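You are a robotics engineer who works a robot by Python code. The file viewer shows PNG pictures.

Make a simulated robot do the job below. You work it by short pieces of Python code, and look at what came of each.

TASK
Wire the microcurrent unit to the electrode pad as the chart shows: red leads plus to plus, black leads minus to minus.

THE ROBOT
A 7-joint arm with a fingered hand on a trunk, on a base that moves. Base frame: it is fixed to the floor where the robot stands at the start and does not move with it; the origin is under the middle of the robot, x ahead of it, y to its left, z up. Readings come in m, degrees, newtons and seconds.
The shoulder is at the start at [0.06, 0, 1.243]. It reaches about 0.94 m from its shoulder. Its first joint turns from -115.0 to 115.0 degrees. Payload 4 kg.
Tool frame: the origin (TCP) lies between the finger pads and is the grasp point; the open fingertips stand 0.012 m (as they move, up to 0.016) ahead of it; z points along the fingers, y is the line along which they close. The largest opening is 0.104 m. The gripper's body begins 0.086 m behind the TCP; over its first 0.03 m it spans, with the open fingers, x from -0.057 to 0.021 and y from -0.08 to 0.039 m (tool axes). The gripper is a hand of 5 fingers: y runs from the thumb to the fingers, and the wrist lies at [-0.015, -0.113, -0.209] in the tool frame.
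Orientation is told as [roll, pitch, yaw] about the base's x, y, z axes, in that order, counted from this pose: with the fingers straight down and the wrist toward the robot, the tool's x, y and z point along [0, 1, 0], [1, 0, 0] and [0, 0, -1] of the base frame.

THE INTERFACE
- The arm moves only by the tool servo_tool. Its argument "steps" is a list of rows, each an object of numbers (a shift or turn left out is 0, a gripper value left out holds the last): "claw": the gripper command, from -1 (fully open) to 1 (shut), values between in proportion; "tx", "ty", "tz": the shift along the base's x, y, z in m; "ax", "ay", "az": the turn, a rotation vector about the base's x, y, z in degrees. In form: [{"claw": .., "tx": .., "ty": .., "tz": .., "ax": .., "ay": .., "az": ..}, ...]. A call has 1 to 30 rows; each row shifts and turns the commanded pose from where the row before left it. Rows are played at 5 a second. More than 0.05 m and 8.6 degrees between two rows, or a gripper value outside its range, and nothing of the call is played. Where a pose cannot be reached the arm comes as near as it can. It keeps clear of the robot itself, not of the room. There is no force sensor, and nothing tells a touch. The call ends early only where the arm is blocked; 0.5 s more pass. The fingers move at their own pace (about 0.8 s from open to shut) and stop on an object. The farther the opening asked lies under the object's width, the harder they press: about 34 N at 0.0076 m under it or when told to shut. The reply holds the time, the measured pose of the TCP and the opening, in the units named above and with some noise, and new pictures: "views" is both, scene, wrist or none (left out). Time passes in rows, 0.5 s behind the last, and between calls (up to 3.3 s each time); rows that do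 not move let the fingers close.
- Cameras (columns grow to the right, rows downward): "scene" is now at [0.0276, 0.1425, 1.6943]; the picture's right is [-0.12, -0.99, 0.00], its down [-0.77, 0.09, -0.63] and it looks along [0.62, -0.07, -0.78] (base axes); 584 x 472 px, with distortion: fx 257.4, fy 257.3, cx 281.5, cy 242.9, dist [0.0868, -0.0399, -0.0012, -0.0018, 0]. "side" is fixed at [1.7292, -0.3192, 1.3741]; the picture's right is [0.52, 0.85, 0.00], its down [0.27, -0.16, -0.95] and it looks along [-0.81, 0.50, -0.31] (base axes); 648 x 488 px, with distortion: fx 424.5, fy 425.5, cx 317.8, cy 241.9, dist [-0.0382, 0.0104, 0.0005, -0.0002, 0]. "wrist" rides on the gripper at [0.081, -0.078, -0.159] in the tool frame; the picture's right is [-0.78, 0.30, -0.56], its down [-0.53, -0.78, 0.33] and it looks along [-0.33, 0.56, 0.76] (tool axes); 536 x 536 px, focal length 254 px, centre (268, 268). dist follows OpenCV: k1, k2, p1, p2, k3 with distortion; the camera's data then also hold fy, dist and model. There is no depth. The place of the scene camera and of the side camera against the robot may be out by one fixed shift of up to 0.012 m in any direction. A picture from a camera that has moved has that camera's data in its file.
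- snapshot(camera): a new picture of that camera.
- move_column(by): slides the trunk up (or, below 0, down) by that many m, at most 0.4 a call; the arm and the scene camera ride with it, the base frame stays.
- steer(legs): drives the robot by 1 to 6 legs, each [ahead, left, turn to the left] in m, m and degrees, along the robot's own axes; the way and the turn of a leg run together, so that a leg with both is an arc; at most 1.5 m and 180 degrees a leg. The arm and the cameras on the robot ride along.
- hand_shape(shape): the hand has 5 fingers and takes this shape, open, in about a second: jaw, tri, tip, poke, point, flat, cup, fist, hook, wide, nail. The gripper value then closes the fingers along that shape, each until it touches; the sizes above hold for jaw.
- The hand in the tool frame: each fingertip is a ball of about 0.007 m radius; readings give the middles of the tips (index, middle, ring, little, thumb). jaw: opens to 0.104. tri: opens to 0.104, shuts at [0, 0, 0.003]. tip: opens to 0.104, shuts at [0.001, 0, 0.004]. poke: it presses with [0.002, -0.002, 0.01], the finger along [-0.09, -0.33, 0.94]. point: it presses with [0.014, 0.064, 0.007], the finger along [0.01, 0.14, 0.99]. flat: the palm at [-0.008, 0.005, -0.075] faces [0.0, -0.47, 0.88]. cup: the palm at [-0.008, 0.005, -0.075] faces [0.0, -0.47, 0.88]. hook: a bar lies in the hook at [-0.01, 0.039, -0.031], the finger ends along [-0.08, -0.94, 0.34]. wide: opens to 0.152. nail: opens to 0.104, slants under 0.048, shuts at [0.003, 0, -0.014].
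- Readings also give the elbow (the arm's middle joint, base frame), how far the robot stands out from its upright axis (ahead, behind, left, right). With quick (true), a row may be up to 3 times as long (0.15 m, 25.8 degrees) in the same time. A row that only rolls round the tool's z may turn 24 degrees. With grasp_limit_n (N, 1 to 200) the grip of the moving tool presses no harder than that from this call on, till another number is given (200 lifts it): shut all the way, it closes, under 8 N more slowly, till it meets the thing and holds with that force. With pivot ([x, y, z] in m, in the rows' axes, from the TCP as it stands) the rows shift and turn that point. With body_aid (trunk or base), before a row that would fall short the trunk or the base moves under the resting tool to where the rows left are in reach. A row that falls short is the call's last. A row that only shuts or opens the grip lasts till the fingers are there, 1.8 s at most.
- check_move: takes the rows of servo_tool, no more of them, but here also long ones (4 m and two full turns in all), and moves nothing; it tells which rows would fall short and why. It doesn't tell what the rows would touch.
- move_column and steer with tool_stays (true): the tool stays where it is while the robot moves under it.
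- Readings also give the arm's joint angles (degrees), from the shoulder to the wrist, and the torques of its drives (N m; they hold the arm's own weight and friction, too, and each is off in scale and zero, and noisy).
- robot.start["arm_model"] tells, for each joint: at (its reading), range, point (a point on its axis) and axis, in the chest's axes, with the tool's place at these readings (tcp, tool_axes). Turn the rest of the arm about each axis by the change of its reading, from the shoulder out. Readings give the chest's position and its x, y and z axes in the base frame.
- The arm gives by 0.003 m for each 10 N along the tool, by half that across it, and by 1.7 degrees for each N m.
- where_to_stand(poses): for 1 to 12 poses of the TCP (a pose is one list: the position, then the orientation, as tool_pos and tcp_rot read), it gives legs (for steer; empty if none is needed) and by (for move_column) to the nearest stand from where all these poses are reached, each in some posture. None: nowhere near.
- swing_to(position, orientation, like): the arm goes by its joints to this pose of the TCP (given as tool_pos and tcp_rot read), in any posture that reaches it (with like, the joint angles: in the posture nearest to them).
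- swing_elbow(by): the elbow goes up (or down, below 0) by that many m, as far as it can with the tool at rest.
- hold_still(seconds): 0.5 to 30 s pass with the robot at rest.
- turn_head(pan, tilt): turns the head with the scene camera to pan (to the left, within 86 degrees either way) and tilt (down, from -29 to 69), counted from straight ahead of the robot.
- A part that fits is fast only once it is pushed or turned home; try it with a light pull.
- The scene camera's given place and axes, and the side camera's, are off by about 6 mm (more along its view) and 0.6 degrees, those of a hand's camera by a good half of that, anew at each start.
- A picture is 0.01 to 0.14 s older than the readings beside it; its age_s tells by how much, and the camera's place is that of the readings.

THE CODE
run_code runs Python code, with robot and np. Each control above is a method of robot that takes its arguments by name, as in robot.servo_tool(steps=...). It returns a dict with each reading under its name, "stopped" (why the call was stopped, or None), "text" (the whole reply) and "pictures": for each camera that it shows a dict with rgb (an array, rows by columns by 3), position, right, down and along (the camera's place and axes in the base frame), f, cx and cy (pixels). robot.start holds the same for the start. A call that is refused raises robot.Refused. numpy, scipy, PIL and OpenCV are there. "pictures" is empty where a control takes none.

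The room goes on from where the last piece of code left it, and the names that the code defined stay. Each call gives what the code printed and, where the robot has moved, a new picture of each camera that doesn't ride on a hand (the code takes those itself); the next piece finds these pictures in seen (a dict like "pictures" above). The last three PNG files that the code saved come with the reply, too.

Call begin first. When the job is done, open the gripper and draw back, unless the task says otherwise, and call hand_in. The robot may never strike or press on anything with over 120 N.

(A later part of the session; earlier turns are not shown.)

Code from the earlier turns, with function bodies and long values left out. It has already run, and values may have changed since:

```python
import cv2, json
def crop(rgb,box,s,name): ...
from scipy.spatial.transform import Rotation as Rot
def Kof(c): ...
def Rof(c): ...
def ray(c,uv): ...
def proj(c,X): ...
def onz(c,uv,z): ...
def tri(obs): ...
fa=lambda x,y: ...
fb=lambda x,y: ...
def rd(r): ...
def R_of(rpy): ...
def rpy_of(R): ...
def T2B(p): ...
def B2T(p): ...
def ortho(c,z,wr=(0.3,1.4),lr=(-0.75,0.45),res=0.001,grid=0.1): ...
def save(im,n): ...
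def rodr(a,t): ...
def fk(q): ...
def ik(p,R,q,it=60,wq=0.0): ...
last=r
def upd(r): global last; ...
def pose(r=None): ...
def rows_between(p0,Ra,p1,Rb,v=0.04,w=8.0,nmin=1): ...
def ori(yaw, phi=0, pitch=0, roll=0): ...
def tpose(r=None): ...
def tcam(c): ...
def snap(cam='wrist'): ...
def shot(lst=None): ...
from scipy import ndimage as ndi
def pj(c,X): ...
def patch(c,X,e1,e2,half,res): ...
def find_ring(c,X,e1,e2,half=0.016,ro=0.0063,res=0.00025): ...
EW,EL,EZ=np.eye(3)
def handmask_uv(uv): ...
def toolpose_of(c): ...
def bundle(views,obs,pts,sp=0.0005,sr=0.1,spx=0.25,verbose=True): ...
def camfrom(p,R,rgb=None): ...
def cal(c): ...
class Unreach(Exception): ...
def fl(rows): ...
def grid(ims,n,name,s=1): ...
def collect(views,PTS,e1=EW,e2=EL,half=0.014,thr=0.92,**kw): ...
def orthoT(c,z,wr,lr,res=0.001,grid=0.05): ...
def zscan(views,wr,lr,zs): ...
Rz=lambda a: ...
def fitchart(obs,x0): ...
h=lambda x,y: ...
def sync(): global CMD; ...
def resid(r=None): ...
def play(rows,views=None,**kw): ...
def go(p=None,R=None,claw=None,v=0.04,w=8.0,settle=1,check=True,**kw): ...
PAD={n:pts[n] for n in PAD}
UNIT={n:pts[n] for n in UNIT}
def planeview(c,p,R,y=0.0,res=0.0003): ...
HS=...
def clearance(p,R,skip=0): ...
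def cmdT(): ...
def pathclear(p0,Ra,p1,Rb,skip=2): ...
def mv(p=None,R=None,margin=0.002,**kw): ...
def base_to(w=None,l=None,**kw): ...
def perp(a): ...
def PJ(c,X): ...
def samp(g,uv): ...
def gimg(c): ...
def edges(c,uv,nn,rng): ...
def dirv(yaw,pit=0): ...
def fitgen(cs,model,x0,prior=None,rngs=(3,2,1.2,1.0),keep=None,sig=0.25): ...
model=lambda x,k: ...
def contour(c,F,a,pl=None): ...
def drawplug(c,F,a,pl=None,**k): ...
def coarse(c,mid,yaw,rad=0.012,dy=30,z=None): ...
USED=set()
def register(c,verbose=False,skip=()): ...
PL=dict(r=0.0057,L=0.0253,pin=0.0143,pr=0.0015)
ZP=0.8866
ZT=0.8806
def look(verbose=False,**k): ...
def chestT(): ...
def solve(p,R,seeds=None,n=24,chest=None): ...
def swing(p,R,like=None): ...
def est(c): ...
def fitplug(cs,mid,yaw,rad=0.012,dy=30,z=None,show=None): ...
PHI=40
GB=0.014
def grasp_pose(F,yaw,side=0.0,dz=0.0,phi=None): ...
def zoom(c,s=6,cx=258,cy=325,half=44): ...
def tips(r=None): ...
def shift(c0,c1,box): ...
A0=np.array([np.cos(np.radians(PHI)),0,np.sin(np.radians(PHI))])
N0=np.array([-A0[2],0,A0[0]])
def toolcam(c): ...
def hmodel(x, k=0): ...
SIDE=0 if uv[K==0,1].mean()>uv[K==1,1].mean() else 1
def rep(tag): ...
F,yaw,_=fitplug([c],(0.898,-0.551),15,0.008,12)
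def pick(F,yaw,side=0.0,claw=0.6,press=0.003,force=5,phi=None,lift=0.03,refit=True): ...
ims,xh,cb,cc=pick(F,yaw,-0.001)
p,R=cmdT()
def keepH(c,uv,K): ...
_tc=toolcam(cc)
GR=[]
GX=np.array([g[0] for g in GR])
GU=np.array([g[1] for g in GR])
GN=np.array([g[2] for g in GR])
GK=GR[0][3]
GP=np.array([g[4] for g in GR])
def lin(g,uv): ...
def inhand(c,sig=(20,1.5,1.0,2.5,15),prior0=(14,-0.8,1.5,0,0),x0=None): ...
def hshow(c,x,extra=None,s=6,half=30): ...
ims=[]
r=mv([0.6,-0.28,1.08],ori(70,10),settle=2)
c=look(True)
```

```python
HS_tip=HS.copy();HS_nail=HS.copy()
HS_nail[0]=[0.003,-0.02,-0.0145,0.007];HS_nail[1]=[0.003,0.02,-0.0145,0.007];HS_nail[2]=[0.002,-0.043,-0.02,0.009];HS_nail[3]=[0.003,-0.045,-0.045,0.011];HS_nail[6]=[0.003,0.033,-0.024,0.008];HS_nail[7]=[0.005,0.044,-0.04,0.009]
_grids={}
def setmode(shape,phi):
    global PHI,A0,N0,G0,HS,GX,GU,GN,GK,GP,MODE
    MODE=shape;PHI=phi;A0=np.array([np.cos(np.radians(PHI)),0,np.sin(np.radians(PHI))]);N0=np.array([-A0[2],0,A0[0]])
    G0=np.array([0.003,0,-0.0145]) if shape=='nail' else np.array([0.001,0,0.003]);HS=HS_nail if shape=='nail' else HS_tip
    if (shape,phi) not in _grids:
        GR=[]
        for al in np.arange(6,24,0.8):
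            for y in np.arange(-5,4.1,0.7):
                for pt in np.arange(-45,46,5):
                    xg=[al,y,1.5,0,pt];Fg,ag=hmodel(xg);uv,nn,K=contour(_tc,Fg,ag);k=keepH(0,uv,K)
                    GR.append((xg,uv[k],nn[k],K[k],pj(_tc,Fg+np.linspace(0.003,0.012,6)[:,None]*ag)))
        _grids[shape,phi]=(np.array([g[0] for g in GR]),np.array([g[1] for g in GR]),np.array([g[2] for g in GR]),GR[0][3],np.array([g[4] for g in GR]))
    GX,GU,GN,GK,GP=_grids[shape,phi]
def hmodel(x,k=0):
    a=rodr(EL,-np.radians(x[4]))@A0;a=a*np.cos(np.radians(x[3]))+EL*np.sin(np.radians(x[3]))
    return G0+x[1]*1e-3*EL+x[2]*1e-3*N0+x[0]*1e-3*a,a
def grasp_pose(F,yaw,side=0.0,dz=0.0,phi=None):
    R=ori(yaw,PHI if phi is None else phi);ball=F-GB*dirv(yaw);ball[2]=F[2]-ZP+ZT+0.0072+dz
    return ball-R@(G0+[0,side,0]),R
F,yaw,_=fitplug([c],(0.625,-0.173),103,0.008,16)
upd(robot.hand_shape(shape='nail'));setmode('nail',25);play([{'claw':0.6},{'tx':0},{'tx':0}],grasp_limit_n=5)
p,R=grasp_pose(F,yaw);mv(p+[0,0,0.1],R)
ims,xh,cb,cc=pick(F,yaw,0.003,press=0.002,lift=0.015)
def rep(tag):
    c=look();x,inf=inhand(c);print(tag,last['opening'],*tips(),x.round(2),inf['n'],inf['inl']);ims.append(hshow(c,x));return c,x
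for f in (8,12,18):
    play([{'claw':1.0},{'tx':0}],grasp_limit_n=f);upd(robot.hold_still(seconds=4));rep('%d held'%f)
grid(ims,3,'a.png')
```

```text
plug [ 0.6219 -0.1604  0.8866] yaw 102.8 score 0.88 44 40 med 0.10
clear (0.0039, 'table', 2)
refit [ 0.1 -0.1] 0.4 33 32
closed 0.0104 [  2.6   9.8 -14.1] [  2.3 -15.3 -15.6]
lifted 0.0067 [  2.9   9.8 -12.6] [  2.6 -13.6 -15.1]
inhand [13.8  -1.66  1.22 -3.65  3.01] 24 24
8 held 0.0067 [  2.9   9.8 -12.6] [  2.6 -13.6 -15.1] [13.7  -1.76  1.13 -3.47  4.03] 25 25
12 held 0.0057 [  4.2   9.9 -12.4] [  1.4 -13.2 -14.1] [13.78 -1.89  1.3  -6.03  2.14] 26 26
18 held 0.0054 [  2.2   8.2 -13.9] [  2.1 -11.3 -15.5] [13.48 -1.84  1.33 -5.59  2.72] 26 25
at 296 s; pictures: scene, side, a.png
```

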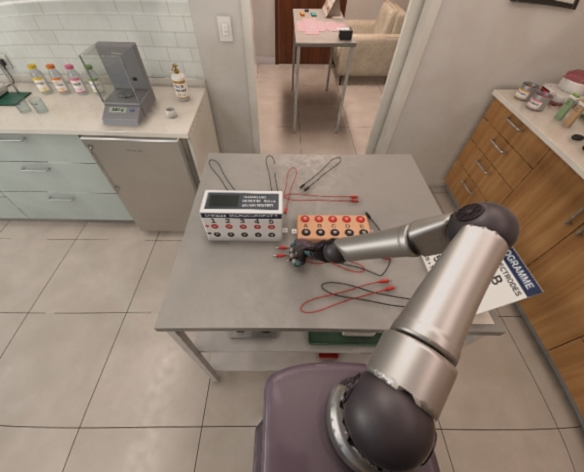

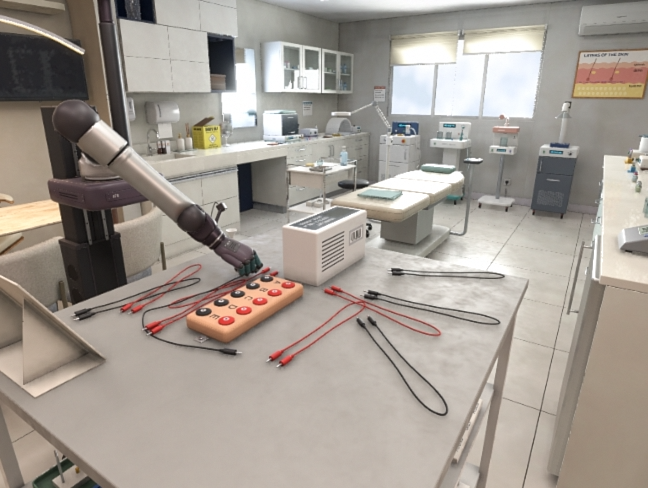

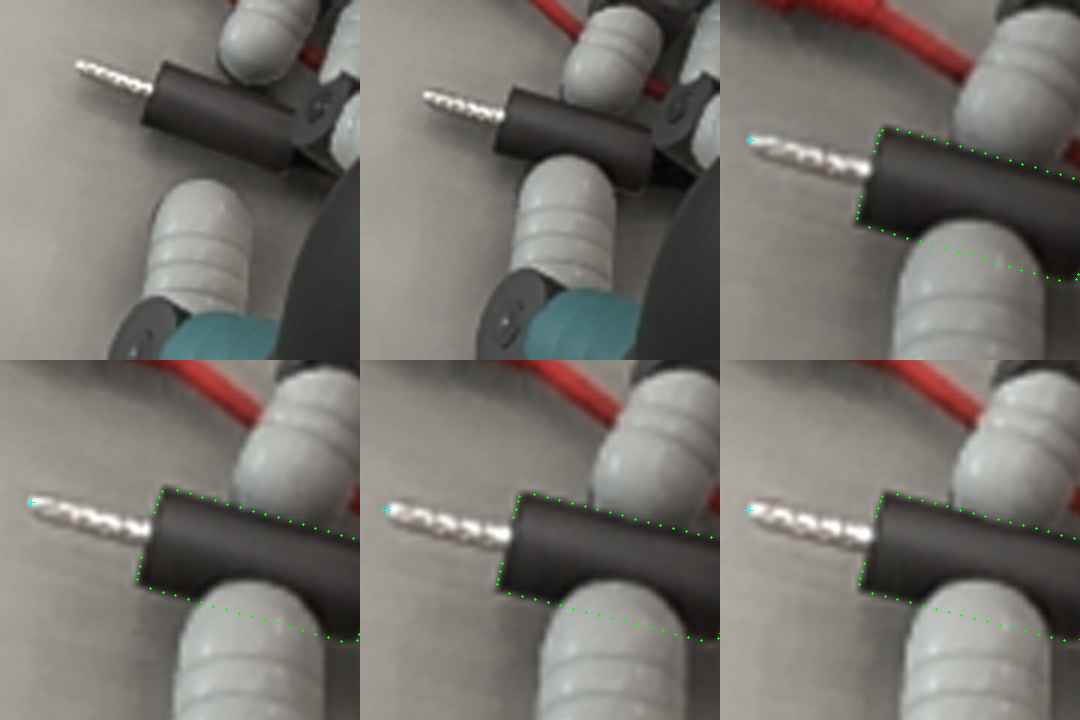

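```python
x,inf=fitgen([cb],lambda x,k:(np.array([x[0],x[1],ZP]),dirv(x[2])),[F[0],F[1],yaw],keep=keepH)
Ft=cb['R'].T@(np.array([x[0],x[1],ZP])-cb['p']);at=cb['R'].T@dirv(x[2]);print('on table: along,y,down',np.array([A0,EL,N0])@(Ft-G0)*1e3,'axis',np.degrees(np.array([A0,EL,N0])@at),inf['inl'])
ims=[]
p,R=cmdT();mv(p+[0,0,0.05],R,v=0.02)
mv([0.63,-0.13,0.96],ori(0,25),v=0.02,w=6);c,x=rep('turned');est(c);print(last['joint angles'],B2T(last['elbow']))
def aim(x,S,axis,gap,Rnom,full=True):
    # tool pose that puts the pin's tip `gap` before the socket S, pin along axis
    Fh,ah=hmodel(x);R=Rnom
    if full:
        v=np.cross(R@ah,axis);R=Rot.from_rotvec(v/max(np.linalg.norm(v),1e-9)*np.arcsin(min(1,np.linalg.norm(v)))).as_matrix()@R
    return S-gap*axis-R@(Fh+PL['pin']*ah),R
S5=UNIT['5-']
p,R=aim(x,S5,EW,0.015,ori(0,25));print(clearance(p+0.03*EW,R,0))
mv(p,R,v=0.015);c=look(True);est(c);x,inf=inhand(c);print(x.round(2),inf['inl'])
ims.append(hshow(c,x,[S5,S5-0.015*EW]))
grid(ims,2,'a.png');grid([c],1,'b.png',1.5)
```

```text
on table: along,y,down [13.6388  0.9395  0.9977] axis [57.0397  5.4062 -0.2322] 8
turned 0.0052 [  2.2   8.2 -13.9] [  3.8 -11.4 -14.4] [14.29 -1.82  1.39 -2.29  1.76] 26 24
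[1.9, 72.8, 52.5, 89.3, 83.5, -89.4, 2.8] [ 0.451  -0.2911  1.3474]
(0.0059, 'unit', 0)
reg ['A-', 'B-', 'C-', 'D-', 'E-', '3-', '4+', '4-', '5+'] [ 0.11  0.27 -1.  ] [-0.03  0.03 -0.04] res 0.13
[14.22 -2.02  1.57 -2.96  2.92] 22
at 304 s; pictures: scene, side, a.png, b.png
```

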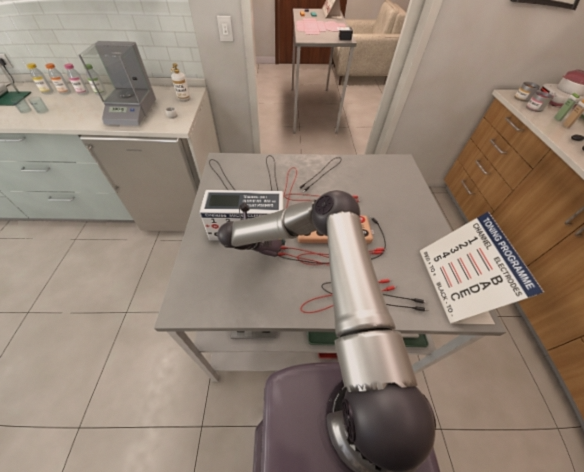

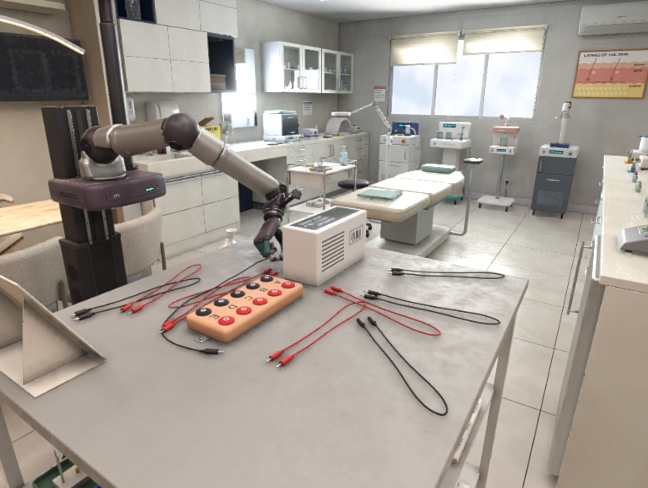

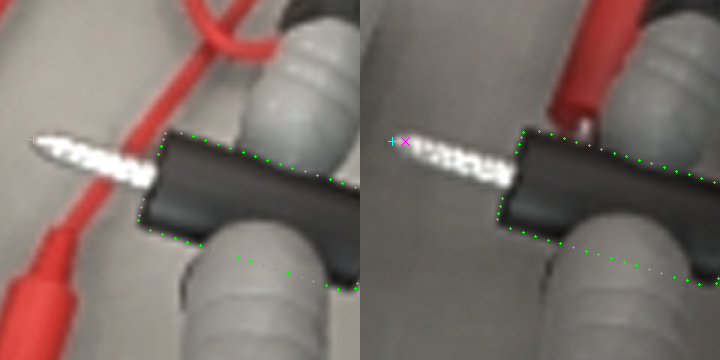

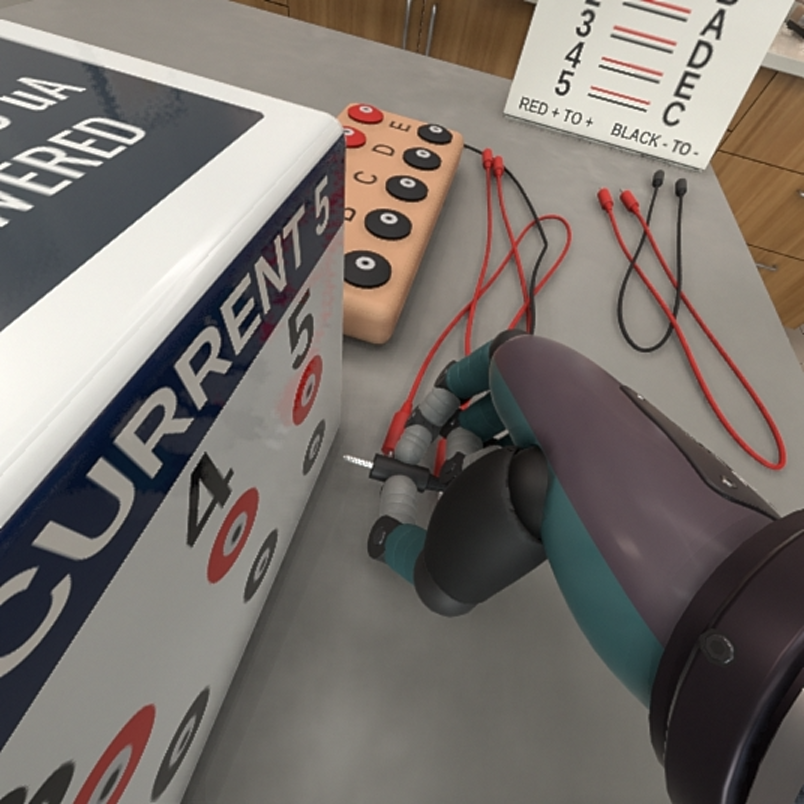

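```python
def tipw(c,x):
    Fh,ah=hmodel(x);return c['p']+c['R']@(Fh+PL['pin']*ah),c['R']@ah
def view2(c,x,S,s=6,half=34):
    Fh,ah=hmodel(x);F_=c['p']+c['R']@Fh;a=c['R']@ah
    return drawplug(c,F_,a,s=s,half=half,extra=[S],pl=None) if False else _draw2(c,F_,a,S,s,half)
def _draw2(c,F,a,S,s,half):
    m=pj(c,F+0.004*a)[0];x0,y0=int(m[0])-half,int(m[1])-half
    M=np.array([[s,0,-s*x0+(s-1)/2],[0,s,-s*y0+(s-1)/2]],float)
    im=cv2.warpAffine(c['rgb'],M,(2*half*s,2*half*s),flags=cv2.INTER_CUBIC)
    f=lambda q:tuple(np.int32(np.round(M@np.r_[q,1])))
    for q in contour(c,F,a)[0]: cv2.circle(im,f(q),1,(0,255,0),-1)
    cv2.drawMarker(im,f(pj(c,F+PL['pin']*a)[0]),(0,255,255),cv2.MARKER_CROSS,9,1)
    cv2.drawMarker(im,f(pj(c,S)[0]),(255,0,255),cv2.MARKER_TILTED_CROSS,9,1)
    return im
Rins=cmdT()[1];xr=x.copy();ims=[]
def step(S,axis,gap,xr,Rins,corr=True,off=np.zeros(3),show=True):
    Fh,ah=hmodel(xr);p=S+off-gap*axis-Rins@(Fh+PL['pin']*ah)
    r=go(p,Rins,v=0.004,settle=1,check=False);c=look(skip=[n for n,X in {**PAD,**UNIT}.items() if np.linalg.norm(X-S)<0.005])
    if corr:est(c)
    x,inf=inhand(c,x0=xr);t,a=tipw(c,x)
    print('gap %.1f'%(gap*1e3),'tip-S',((t-S)*1e3).round(1),'x',x.round(1),inf['inl'],'reg',c['nreg'],'lag',((c['p']-p)*1e3).round(1),'tq',r['joint torques'][:4])
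    if show:ims.append(view2(c,x,S,s=5,half=34))
    return c,x
for g in (0.006,0.003,0.001): c,x=step(S5,EW,g,xr,Rins)
for g in (-0.001,-0.003,-0.005): c,x=step(S5,EW,g,xr,Rins,corr=False)
grid(ims,3,'a.png')
```

```text
gap 6.0 tip-S [-5.9 -0.3  0.1] x [14.1 -2.1  1.6 -3.9  1.6] 21 reg 7 lag [ 0.1 -0.8 -0.6] tq [-0.48, -14.4, 3.88, -3.14]
gap 3.0 tip-S [-3.1  1.   0.5] x [14.2 -2.1  1.6 -4.5  1.4] 22 reg 4 lag [-0.1  0.1 -0.3] tq [-0.15, -14.54, 3.77, -3.15]
gap 1.0 tip-S [-1.4  0.5  1.3] x [14.2 -2.1  1.7 -4.1  1.3] 21 reg 4 lag [-0.4 -0.2  0.6] tq [-0.44, -14.56, 3.81, -3.08]
gap -1.0 tip-S [1.3 1.8 2.5] x [14.2 -2.2  1.6 -4.9  0.3] 22 reg 4 lag [0.3 0.7 1.2] tq [-0.23, -15.0, 3.73, -3.4]
gap -3.0 tip-S [2.6 0.8 0.3] x [13.8 -2.2  1.6 -3.8  3.8] 21 reg 4 lag [0.1 0.2 0.7] tq [-0.44, -15.06, 3.75, -3.54]
gap -5.0 tip-S [4.  0.8 0.6] x [13.4 -2.1  1.6 -3.3  2.5] 20 reg 4 lag [-0.2  0.6  0.4] tq [0.55, -15.55, 3.48, -4.01]
at 310 s; pictures: scene, side, a.png
```

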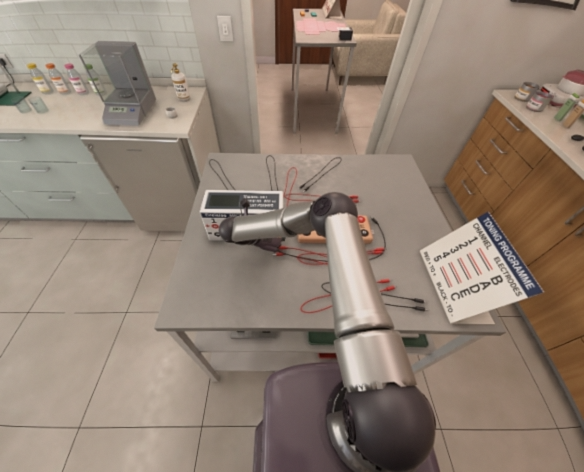

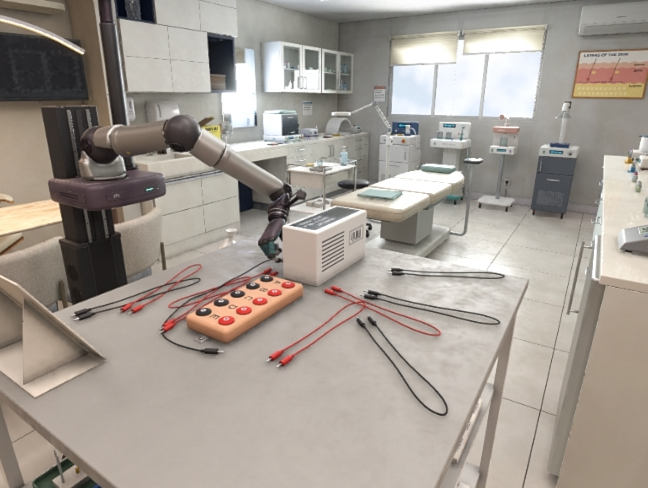

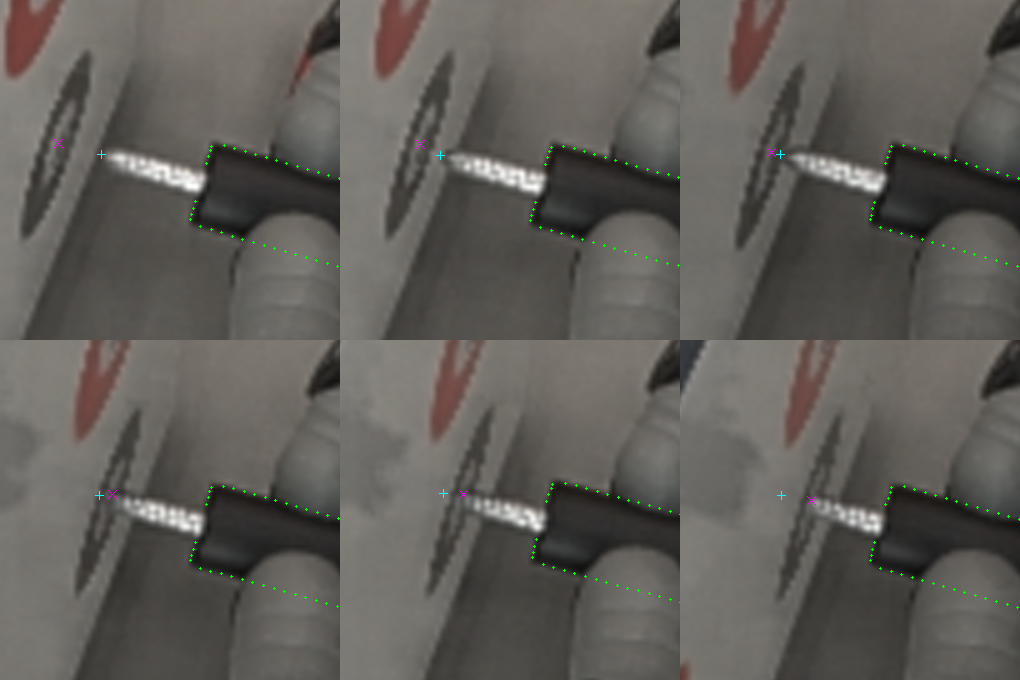

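```python
ims=[]
for g in (-0.007,-0.009,-0.011,-0.013,-0.015,-0.017):
    c,x=step(S5,EW,g,xr,Rins,corr=False)
    if x[0]<xr[0]-4:break
grid(ims,3,'a.png')
```

```text
gap -7.0 tip-S [ 4.5  0.5 -0.2] x [13.5 -2.   1.7 -2.4  3.7] 17 reg 4 lag [-1.8  0.8  0.3] tq [0.51, -15.63, 3.4, -4.38]
gap -9.0 tip-S [7.2 2.2 1.6] x [13.7 -2.   1.8 -2.6  0.8] 20 reg 2 lag [-1.3  2.4  0.8] tq [0.83, -15.95, 3.56, -4.76]
gap -11.0 tip-S [14.8  0.1  0. ] x [20.1 -2.1  1.7 -0.8  3.2] 18 reg 2 lag [-2.1  1.2  0.4] tq [1.72, -16.45, 3.17, -5.58]
gap -13.0 tip-S [12.   0.3  0.3] x [16.2 -2.1  1.7 -0.2  3.2] 12 reg 3 lag [-3.   1.6  0.6] tq [2.44, -16.72, 2.94, -6.34]
gap -15.0 tip-S [11.7  0.8  2.6] x [15.2 -2.3  1.7 -1.6 -0.8] 15 reg 2 lag [-4.3  1.2  0.9] tq [2.41, -16.9, 2.86, -6.74]
gap -17.0 tip-S [11.7  0.4  1.5] x [14.1 -2.1  1.7 -1.6  1.4] 15 reg 2 lag [-5.2  1.   0.9] tq [2.66, -17.02, 2.85, -6.98]
at 314 s; pictures: scene, side, a.png
```

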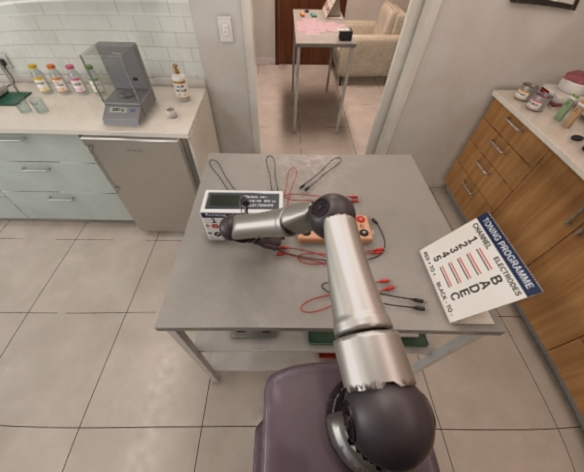

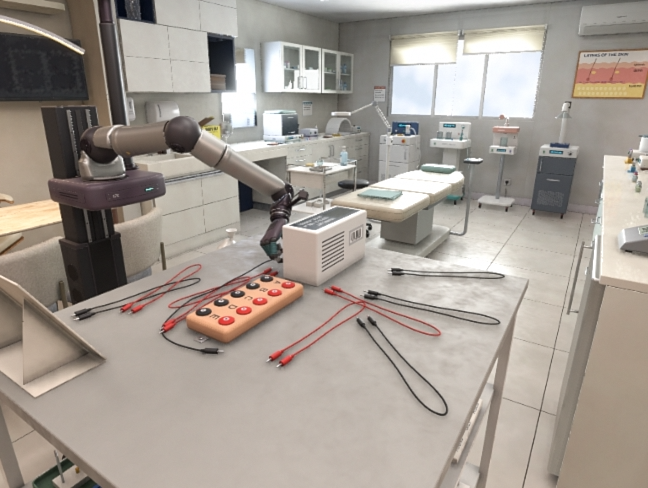

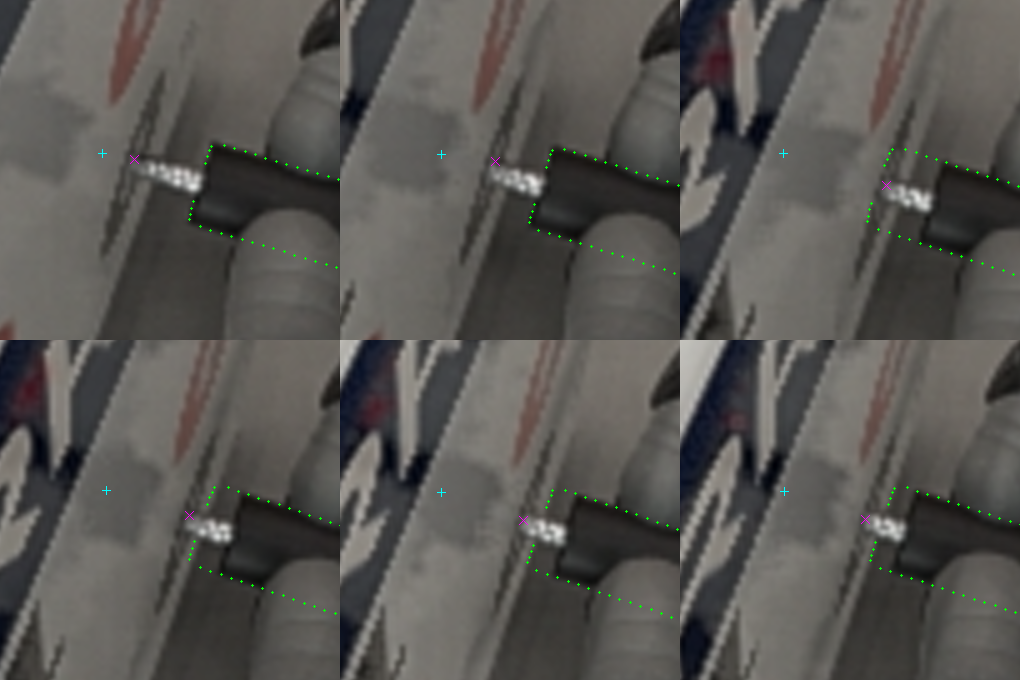

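```python
p,R=cmdT();go(p-0.005*EW,R,v=0.003,check=False);c0=look()
r=play([{'claw':0.6},{'tx':0},{'tx':0}]);c1=look();print(r['opening'],r['joint torques'])
p,R=cmdT();mv(p+[-0.02,0,0.04],R,v=0.01);USED.add('5-');c2=look(True);est(c2)
mv([0.63,-0.09,0.97],ori(15,35,roll=-15));c3=look(True)
mv([0.62,-0.14,0.96],ori(60,35,roll=-15));c4=look(True)
def fit3d(cs,F,yaw,pit=0,sig=(3,3,3,10,10)):
    x0=np.array([*F,yaw,pit]);x,inf=fitgen(cs,lambda x,k:(x[:3],dirv(x[3],x[4])),x0,prior=lambda x:(x-x0)/(np.array(sig)*[1e-3,1e-3,1e-3,1,1]))
    return x,inf
x,inf=fit3d([c2,c3,c4],S5-0.0055*EW,0);print((x[:3]-S5)*1e3,x[3:],inf['n'],inf['inl'])
grid([zoom(c0,4,half=45),zoom(c1,4,half=45)]+[_draw2(k,x[:3],dirv(x[3],x[4]),S5,6,30) for k in (c2,c3,c4)],3,'a.png')
```

```text
0.0212 [0.13, -15.14, 3.78, -3.0, -0.77, -0.56, 0.03]
reg ['A-', 'B-', 'C+', 'C-', 'D+', 'D-', 'E-'] [-0.09  0.    0.22] [-0.07  0.03 -0.01] res 0.07
reg ['A-', 'B-', '3+', '3-', '4+', '4-', '5+'] [-0.14 -0.99  0.  ] [0.04 0.02 0.01] res 0.09
reg ['A+', 'D-', 'E-', '2-', '3+', '3-', '4+', '4-', '5+'] [-0.26  0.21 -0.  ] [-0.01 -0.02 -0.03] res 0.10
[-4.8795  0.2526 -0.2634] [2.4152 1.2988] 119 96
at 321 s; pictures: scene, side, a.png
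```

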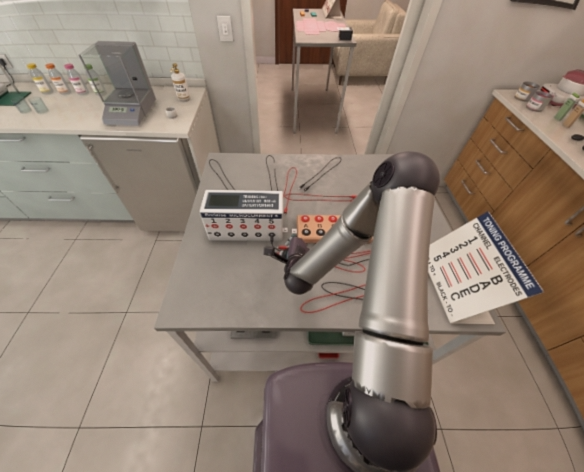

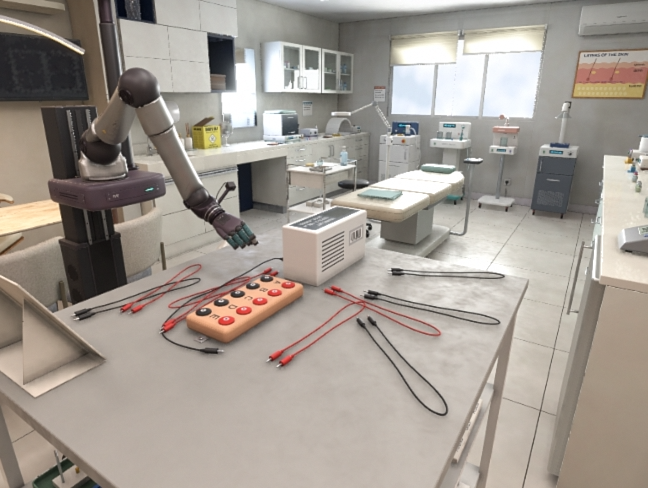

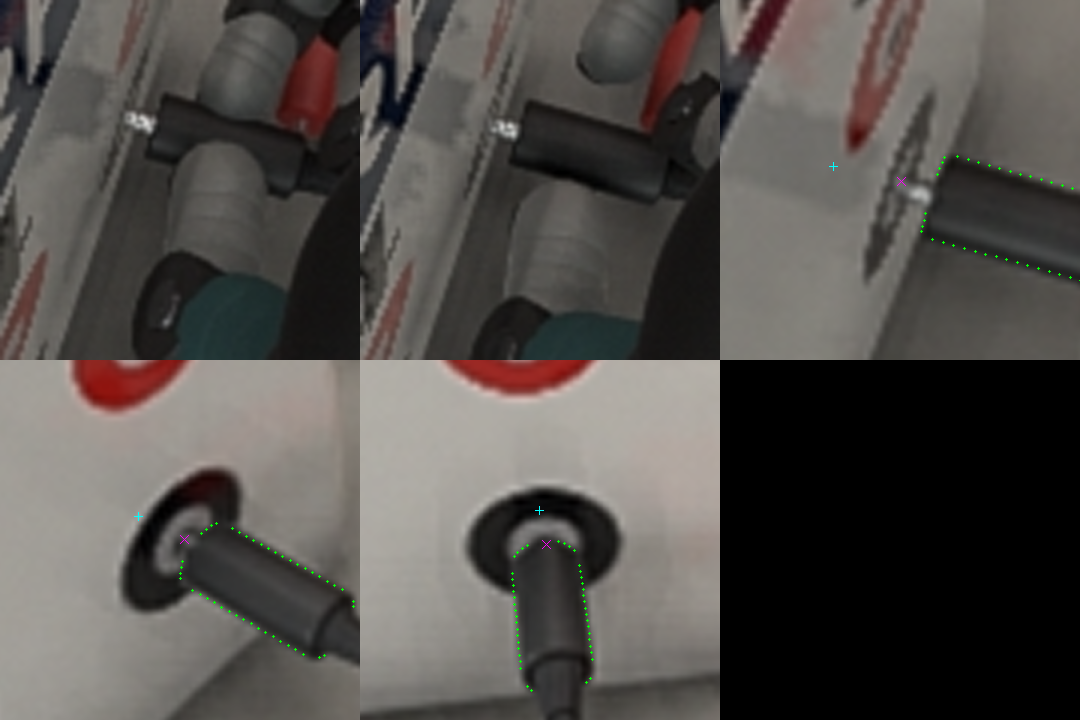

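```python
setmode('nail',35)
Fp=x[:3].copy();R=ori(0,35);p=Fp-0.016*EW-R@(G0+0.0005*N0)
mv(p+[-0.015,0,0.035],R);c=look();est(c);mv(p,R,v=0.01);c=look();est(c);mv(p,R);c=look(True);est(c)
def wrench(r,tq0):
    q=r['joint angles'];pp,RR,pts,axs=fk(q);pc,Rc=chestT();J=np.cross(axs,pp-pts)@Rc.T
    return np.linalg.lstsq(J[:4],np.array(r['joint torques'])[:4]-tq0[:4],rcond=None)[0]
def gapfit(c,S,axis,g0):
    best=None
    for g in np.arange(0,0.016,0.0005):
        uv,nn,K=contour(c,S-g*axis,axis);gi=c['rgb'][...,1]*0.7+c['rgb'][...,2]*0.3;k=(K==2)|(K==3)
        sc=np.clip(lin(gi,uv[k]+nn[k])-lin(gi,uv[k]-nn[k]),-20,40).sum()
        if best is None or sc>best[0]:best=(sc,g)
    return best[1]
ims=[zoom(c,4,half=45)]
r=play([{'claw':1.0}],grasp_limit_n=8);r=play([{'claw':1.0},{'tx':0}],grasp_limit_n=30);tq0=np.array(r['joint torques']);c=look();print(r['opening'],*tips());p0=c['p']
for k in range(5):
    p,R=cmdT();r=go(p+0.0025*EW,R,check=False);c=look();print(((c['p']-p0)*1e3).round(1),'F',wrench(r,tq0).round(1),'gap',gapfit(c,S5,EW,0),r['opening'],*tips());ims.append(zoom(c,4,half=45))
grid(ims,3,'a.png')
```

```text
reg ['A-', 'B-', 'C-', 'D-', '3-', '4+', '4-'] [-0.72 -0.83 -0.41] [-0.09  0.    0.03] res 0.17
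0.005 [  3.5   9.8 -13. ] [  3.4 -11.1 -16.1]
[ 0.1  0.1 -0.1] F [ 5.1  2.2 -2.7] gap 0.0055 0.0047 [  3.5   9.8 -13. ] [  3.4 -11.1 -16.1]
[ 0.4  0.1 -0.4] F [ 8.4  0.8 -2.9] gap 0.0055 0.0047 [  3.5   9.8 -13. ] [  3.4 -11.1 -16.1]
[ 1.4  0.2 -0.6] F [11.1  0.9 -0.3] gap 0.0055 0.0049 [  3.5   9.8 -13. ] [  2.5 -11.  -16.3]
[ 2.3  0.4 -0.7] F [16.8  1.8 -3.9] gap 0.005 0.005 [  2.8  10.2 -13.3] [  2.5 -11.  -16.3]
[ 3.4  0.5 -0.7] F [19.7  2.3 -4.3] gap 0.0045000000000000005 0.0054 [  2.8  10.2 -13.3] [  2.1  -9.4 -16.3]
at 332 s; pictures: scene, side, a.png
```

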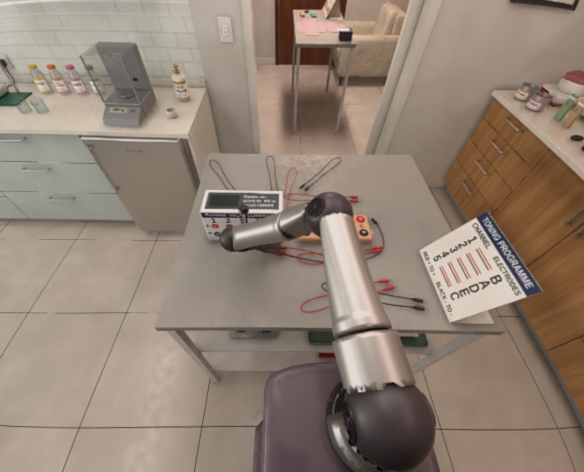

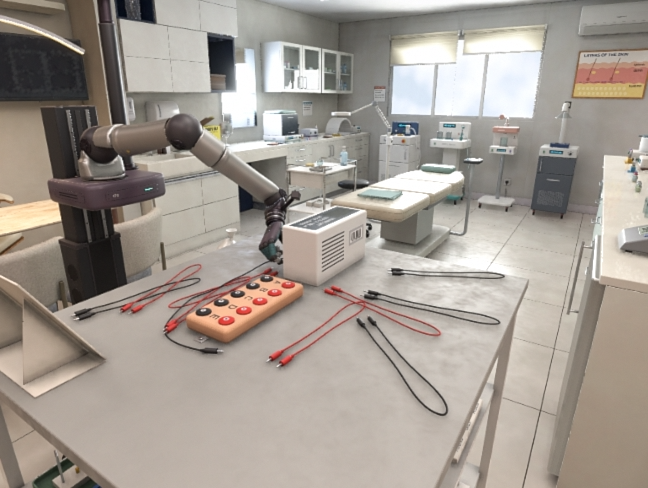

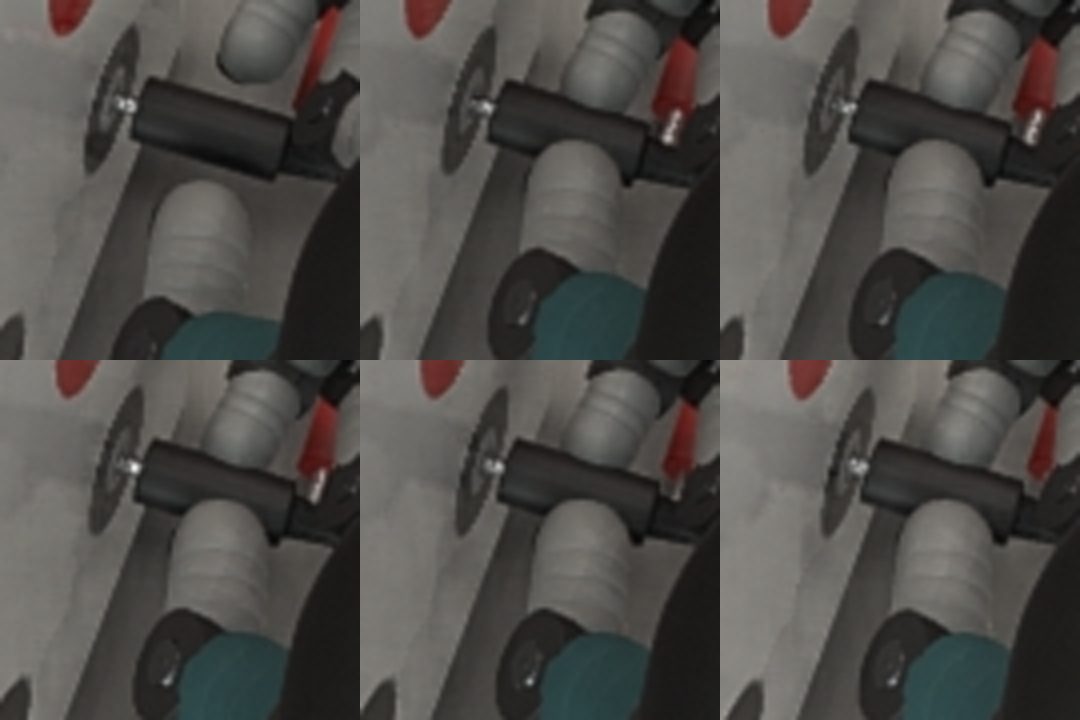

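```python
ims=[]
p,R=cmdT()
for d in [(1,0,3),(1,0,-3),(1,3,0),(1,-3,0),(2,0,0)]:
    r=go(p+np.array(d)*1e-3,R,check=False);c=look();print(d,((c['p']-p0)*1e3).round(1),'F',wrench(r,tq0).round(1),'gap',gapfit(c,S5,EW,0),r['opening'])
ims.append(zoom(c,4,half=45))
for d in (-6,-10,-13,-16,-19):
    r=go(p+np.array([d,0,0])*1e-3,R,check=False);c=look();print(d,((c['p']-p0)*1e3).round(1),'F',wrench(r,tq0).round(1),'gap',gapfit(c,S5,EW,0),r['opening']);ims.append(zoom(c,4,half=45))
grid(ims,3,'a.png')
```

```text
(1, 0, 3) [ 6.9  0.4 -0. ] F [12.5  0.7  1.1] gap 0.001 0.0047
(1, 0, -3) [ 7.   0.4 -0.4] F [14.1  1.7 -6.4] gap 0.001 0.0052
(1, 3, 0) [ 7.   0.7 -0.5] F [14.6  6.8 -2.8] gap 0.001 0.0052
(1, -3, 0) [ 7.   0.5 -0.4] F [10.6 -2.4 -0.5] gap 0.001 0.0051
(2, 0, 0) [ 7.1  0.5 -0.4] F [16.1  1.2 -3.3] gap 0.001 0.0051
-6 [ 6.1  0.3 -0.4] F [ 0.8 -0.6  0.8] gap 0.001 0.0047
-10 [ 4.6  0.4 -0.2] F [-6.5  0.   2.6] gap 0.001 0.0038
-13 [ 3.1  0.6 -0.1] F [-8.8 -0.7  3.5] gap 0.0015 0.0029
-16 [-3.5  0.6 -0.8] F [-3.3 -1.7  2.1] gap 0.0085 0.0031
-19 [-6.7  0.9  0.3] F [-0.7 -0.5  2.1] gap 0.01 0.0031
at 338 s; pictures: scene, side, a.png
```

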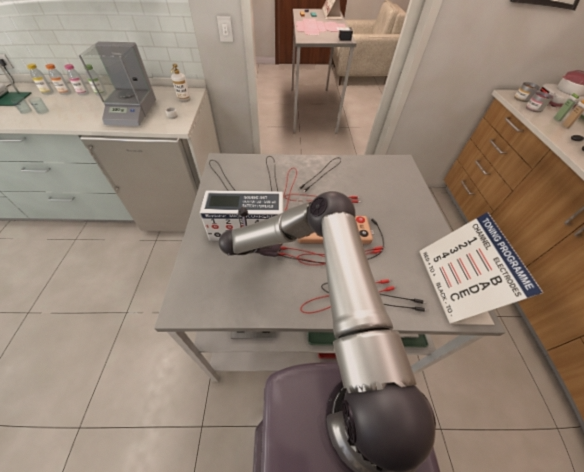

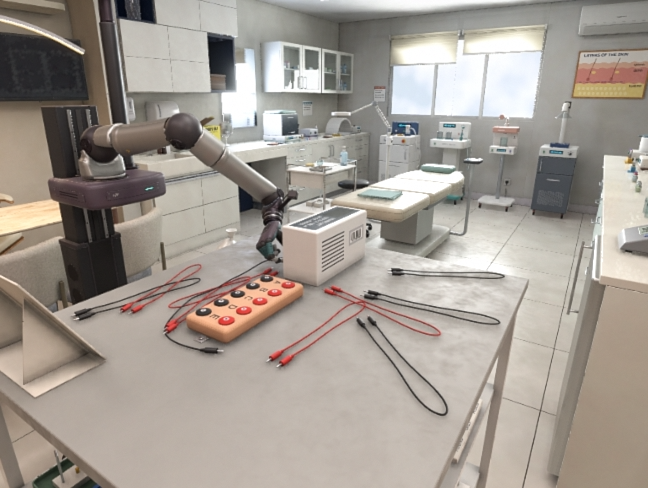

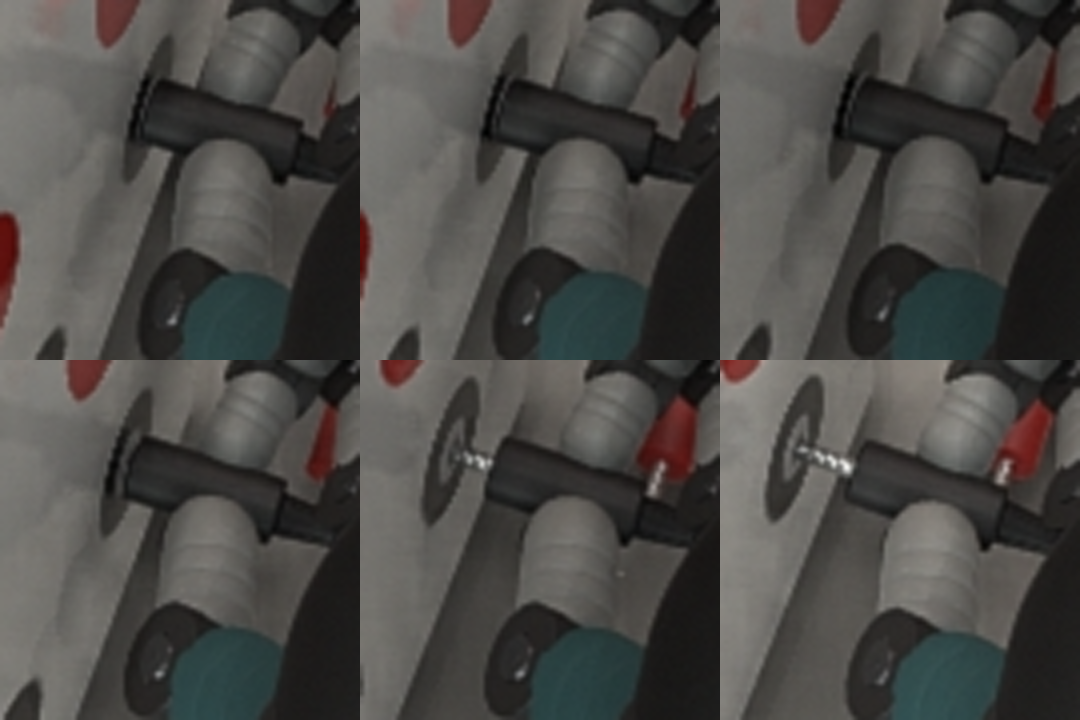

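```python
ims=[]
for d in (-12,-8,-5,-3,-1,1,3):
    r=go(p+np.array([d,0,0])*1e-3,R,check=False);c=look();g=gapfit(c,S5,EW,0);print(d,((c['p']-p0)*1e3).round(1),'F',wrench(r,tq0).round(1),'gap',g,r['opening']);ims.append(zoom(c,3,half=45))
grid(ims,4,'a.png')
```

```text
-12 [-1.5  0.7  0. ] F [ 5.8  2.2 -1.4] gap 0.008 0.0028
-8 [-0.5  0.7 -0.2] F [11.1  1.6 -1.7] gap 0.0075 0.0029
-5 [ 0.6  0.6 -0.2] F [15.1  1.8 -3.3] gap 0.007 0.0031
-3 [ 1.7  0.5 -0.2] F [17.8  2.  -3.6] gap 0.006 0.0039
-1 [3.4 0.3 0.3] F [18.3  2.1 -3.8] gap 0.005 0.0041
1 [7.4 0.3 0.6] F [11.9  1.7 -0.7] gap 0.001 0.0041
3 [7.5 0.3 0.6] F [16.8  1.9 -3.8] gap 0.001 0.0041
at 343 s; pictures: scene, side, a.png
```

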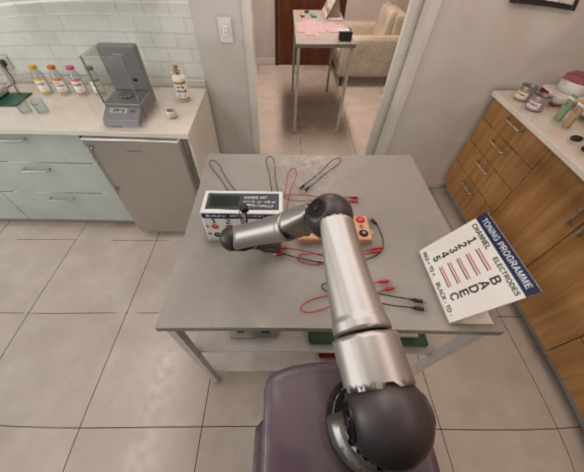

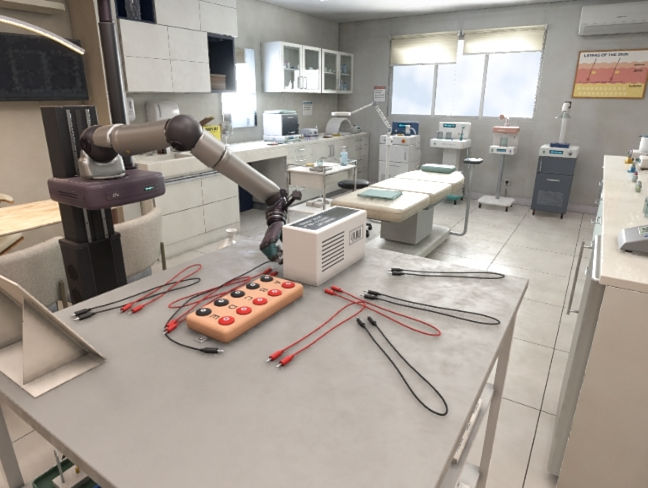

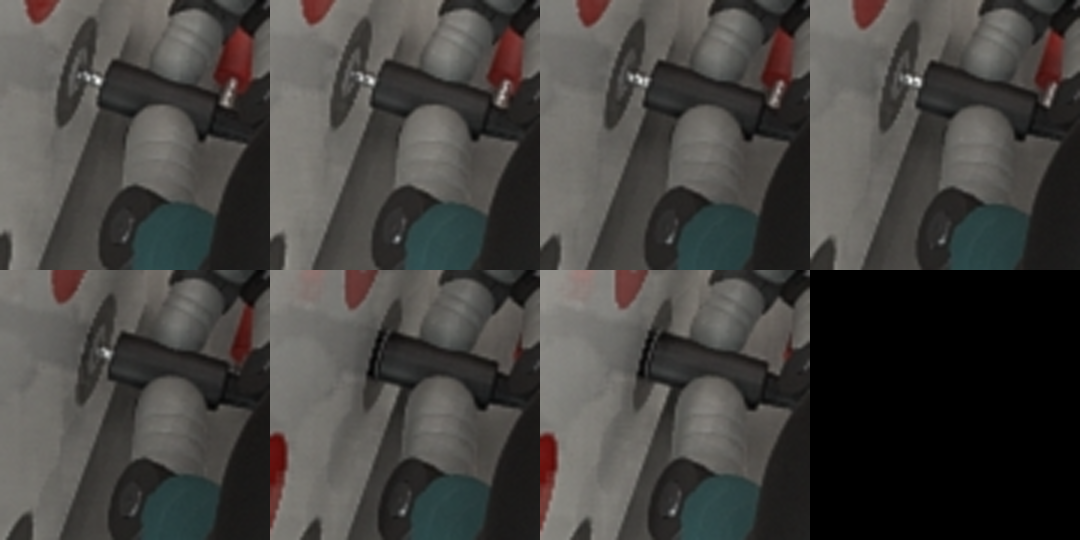

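```python
cclosed=c
def relax():
    c=look();est_p=c['p'];p,R=cmdT();go(est_p,R,v=0.005,check=False)
relax();print(wrench(last,tq0).round(1))
play([{'claw':0.6},{'tx':0},{'tx':0}],grasp_limit_n=5);copen=look();est(copen)
p,R=cmdT();mv(p+[-0.01,0,0.04],R,v=0.01);c2=look();est(c2);print('gap',gapfit(c2,S5,EW,0))
mv([0.60,-0.12,1.04],ori(30,20));r=mv([0.58,-0.3,1.06],ori(70,10));print(r['joint angles']);c=look();est(c)
save(orthoT(c,ZP,(0.45,0.8),(-0.45,0.0),0.0005,0.05),'a.png')
im=np.hstack([cclosed['rgb'][200:430,200:430],copen['rgb'][200:430,200:430]]);grid([im],1,'b.png',3)
```

```text
[ 1.9 -1.2  1.5]
gap 0.001
[53.0, 40.2, 57.3, 121.9, 71.0, -29.6, -70.6]
at 350 s; pictures: scene, side, a.png, b.png
```

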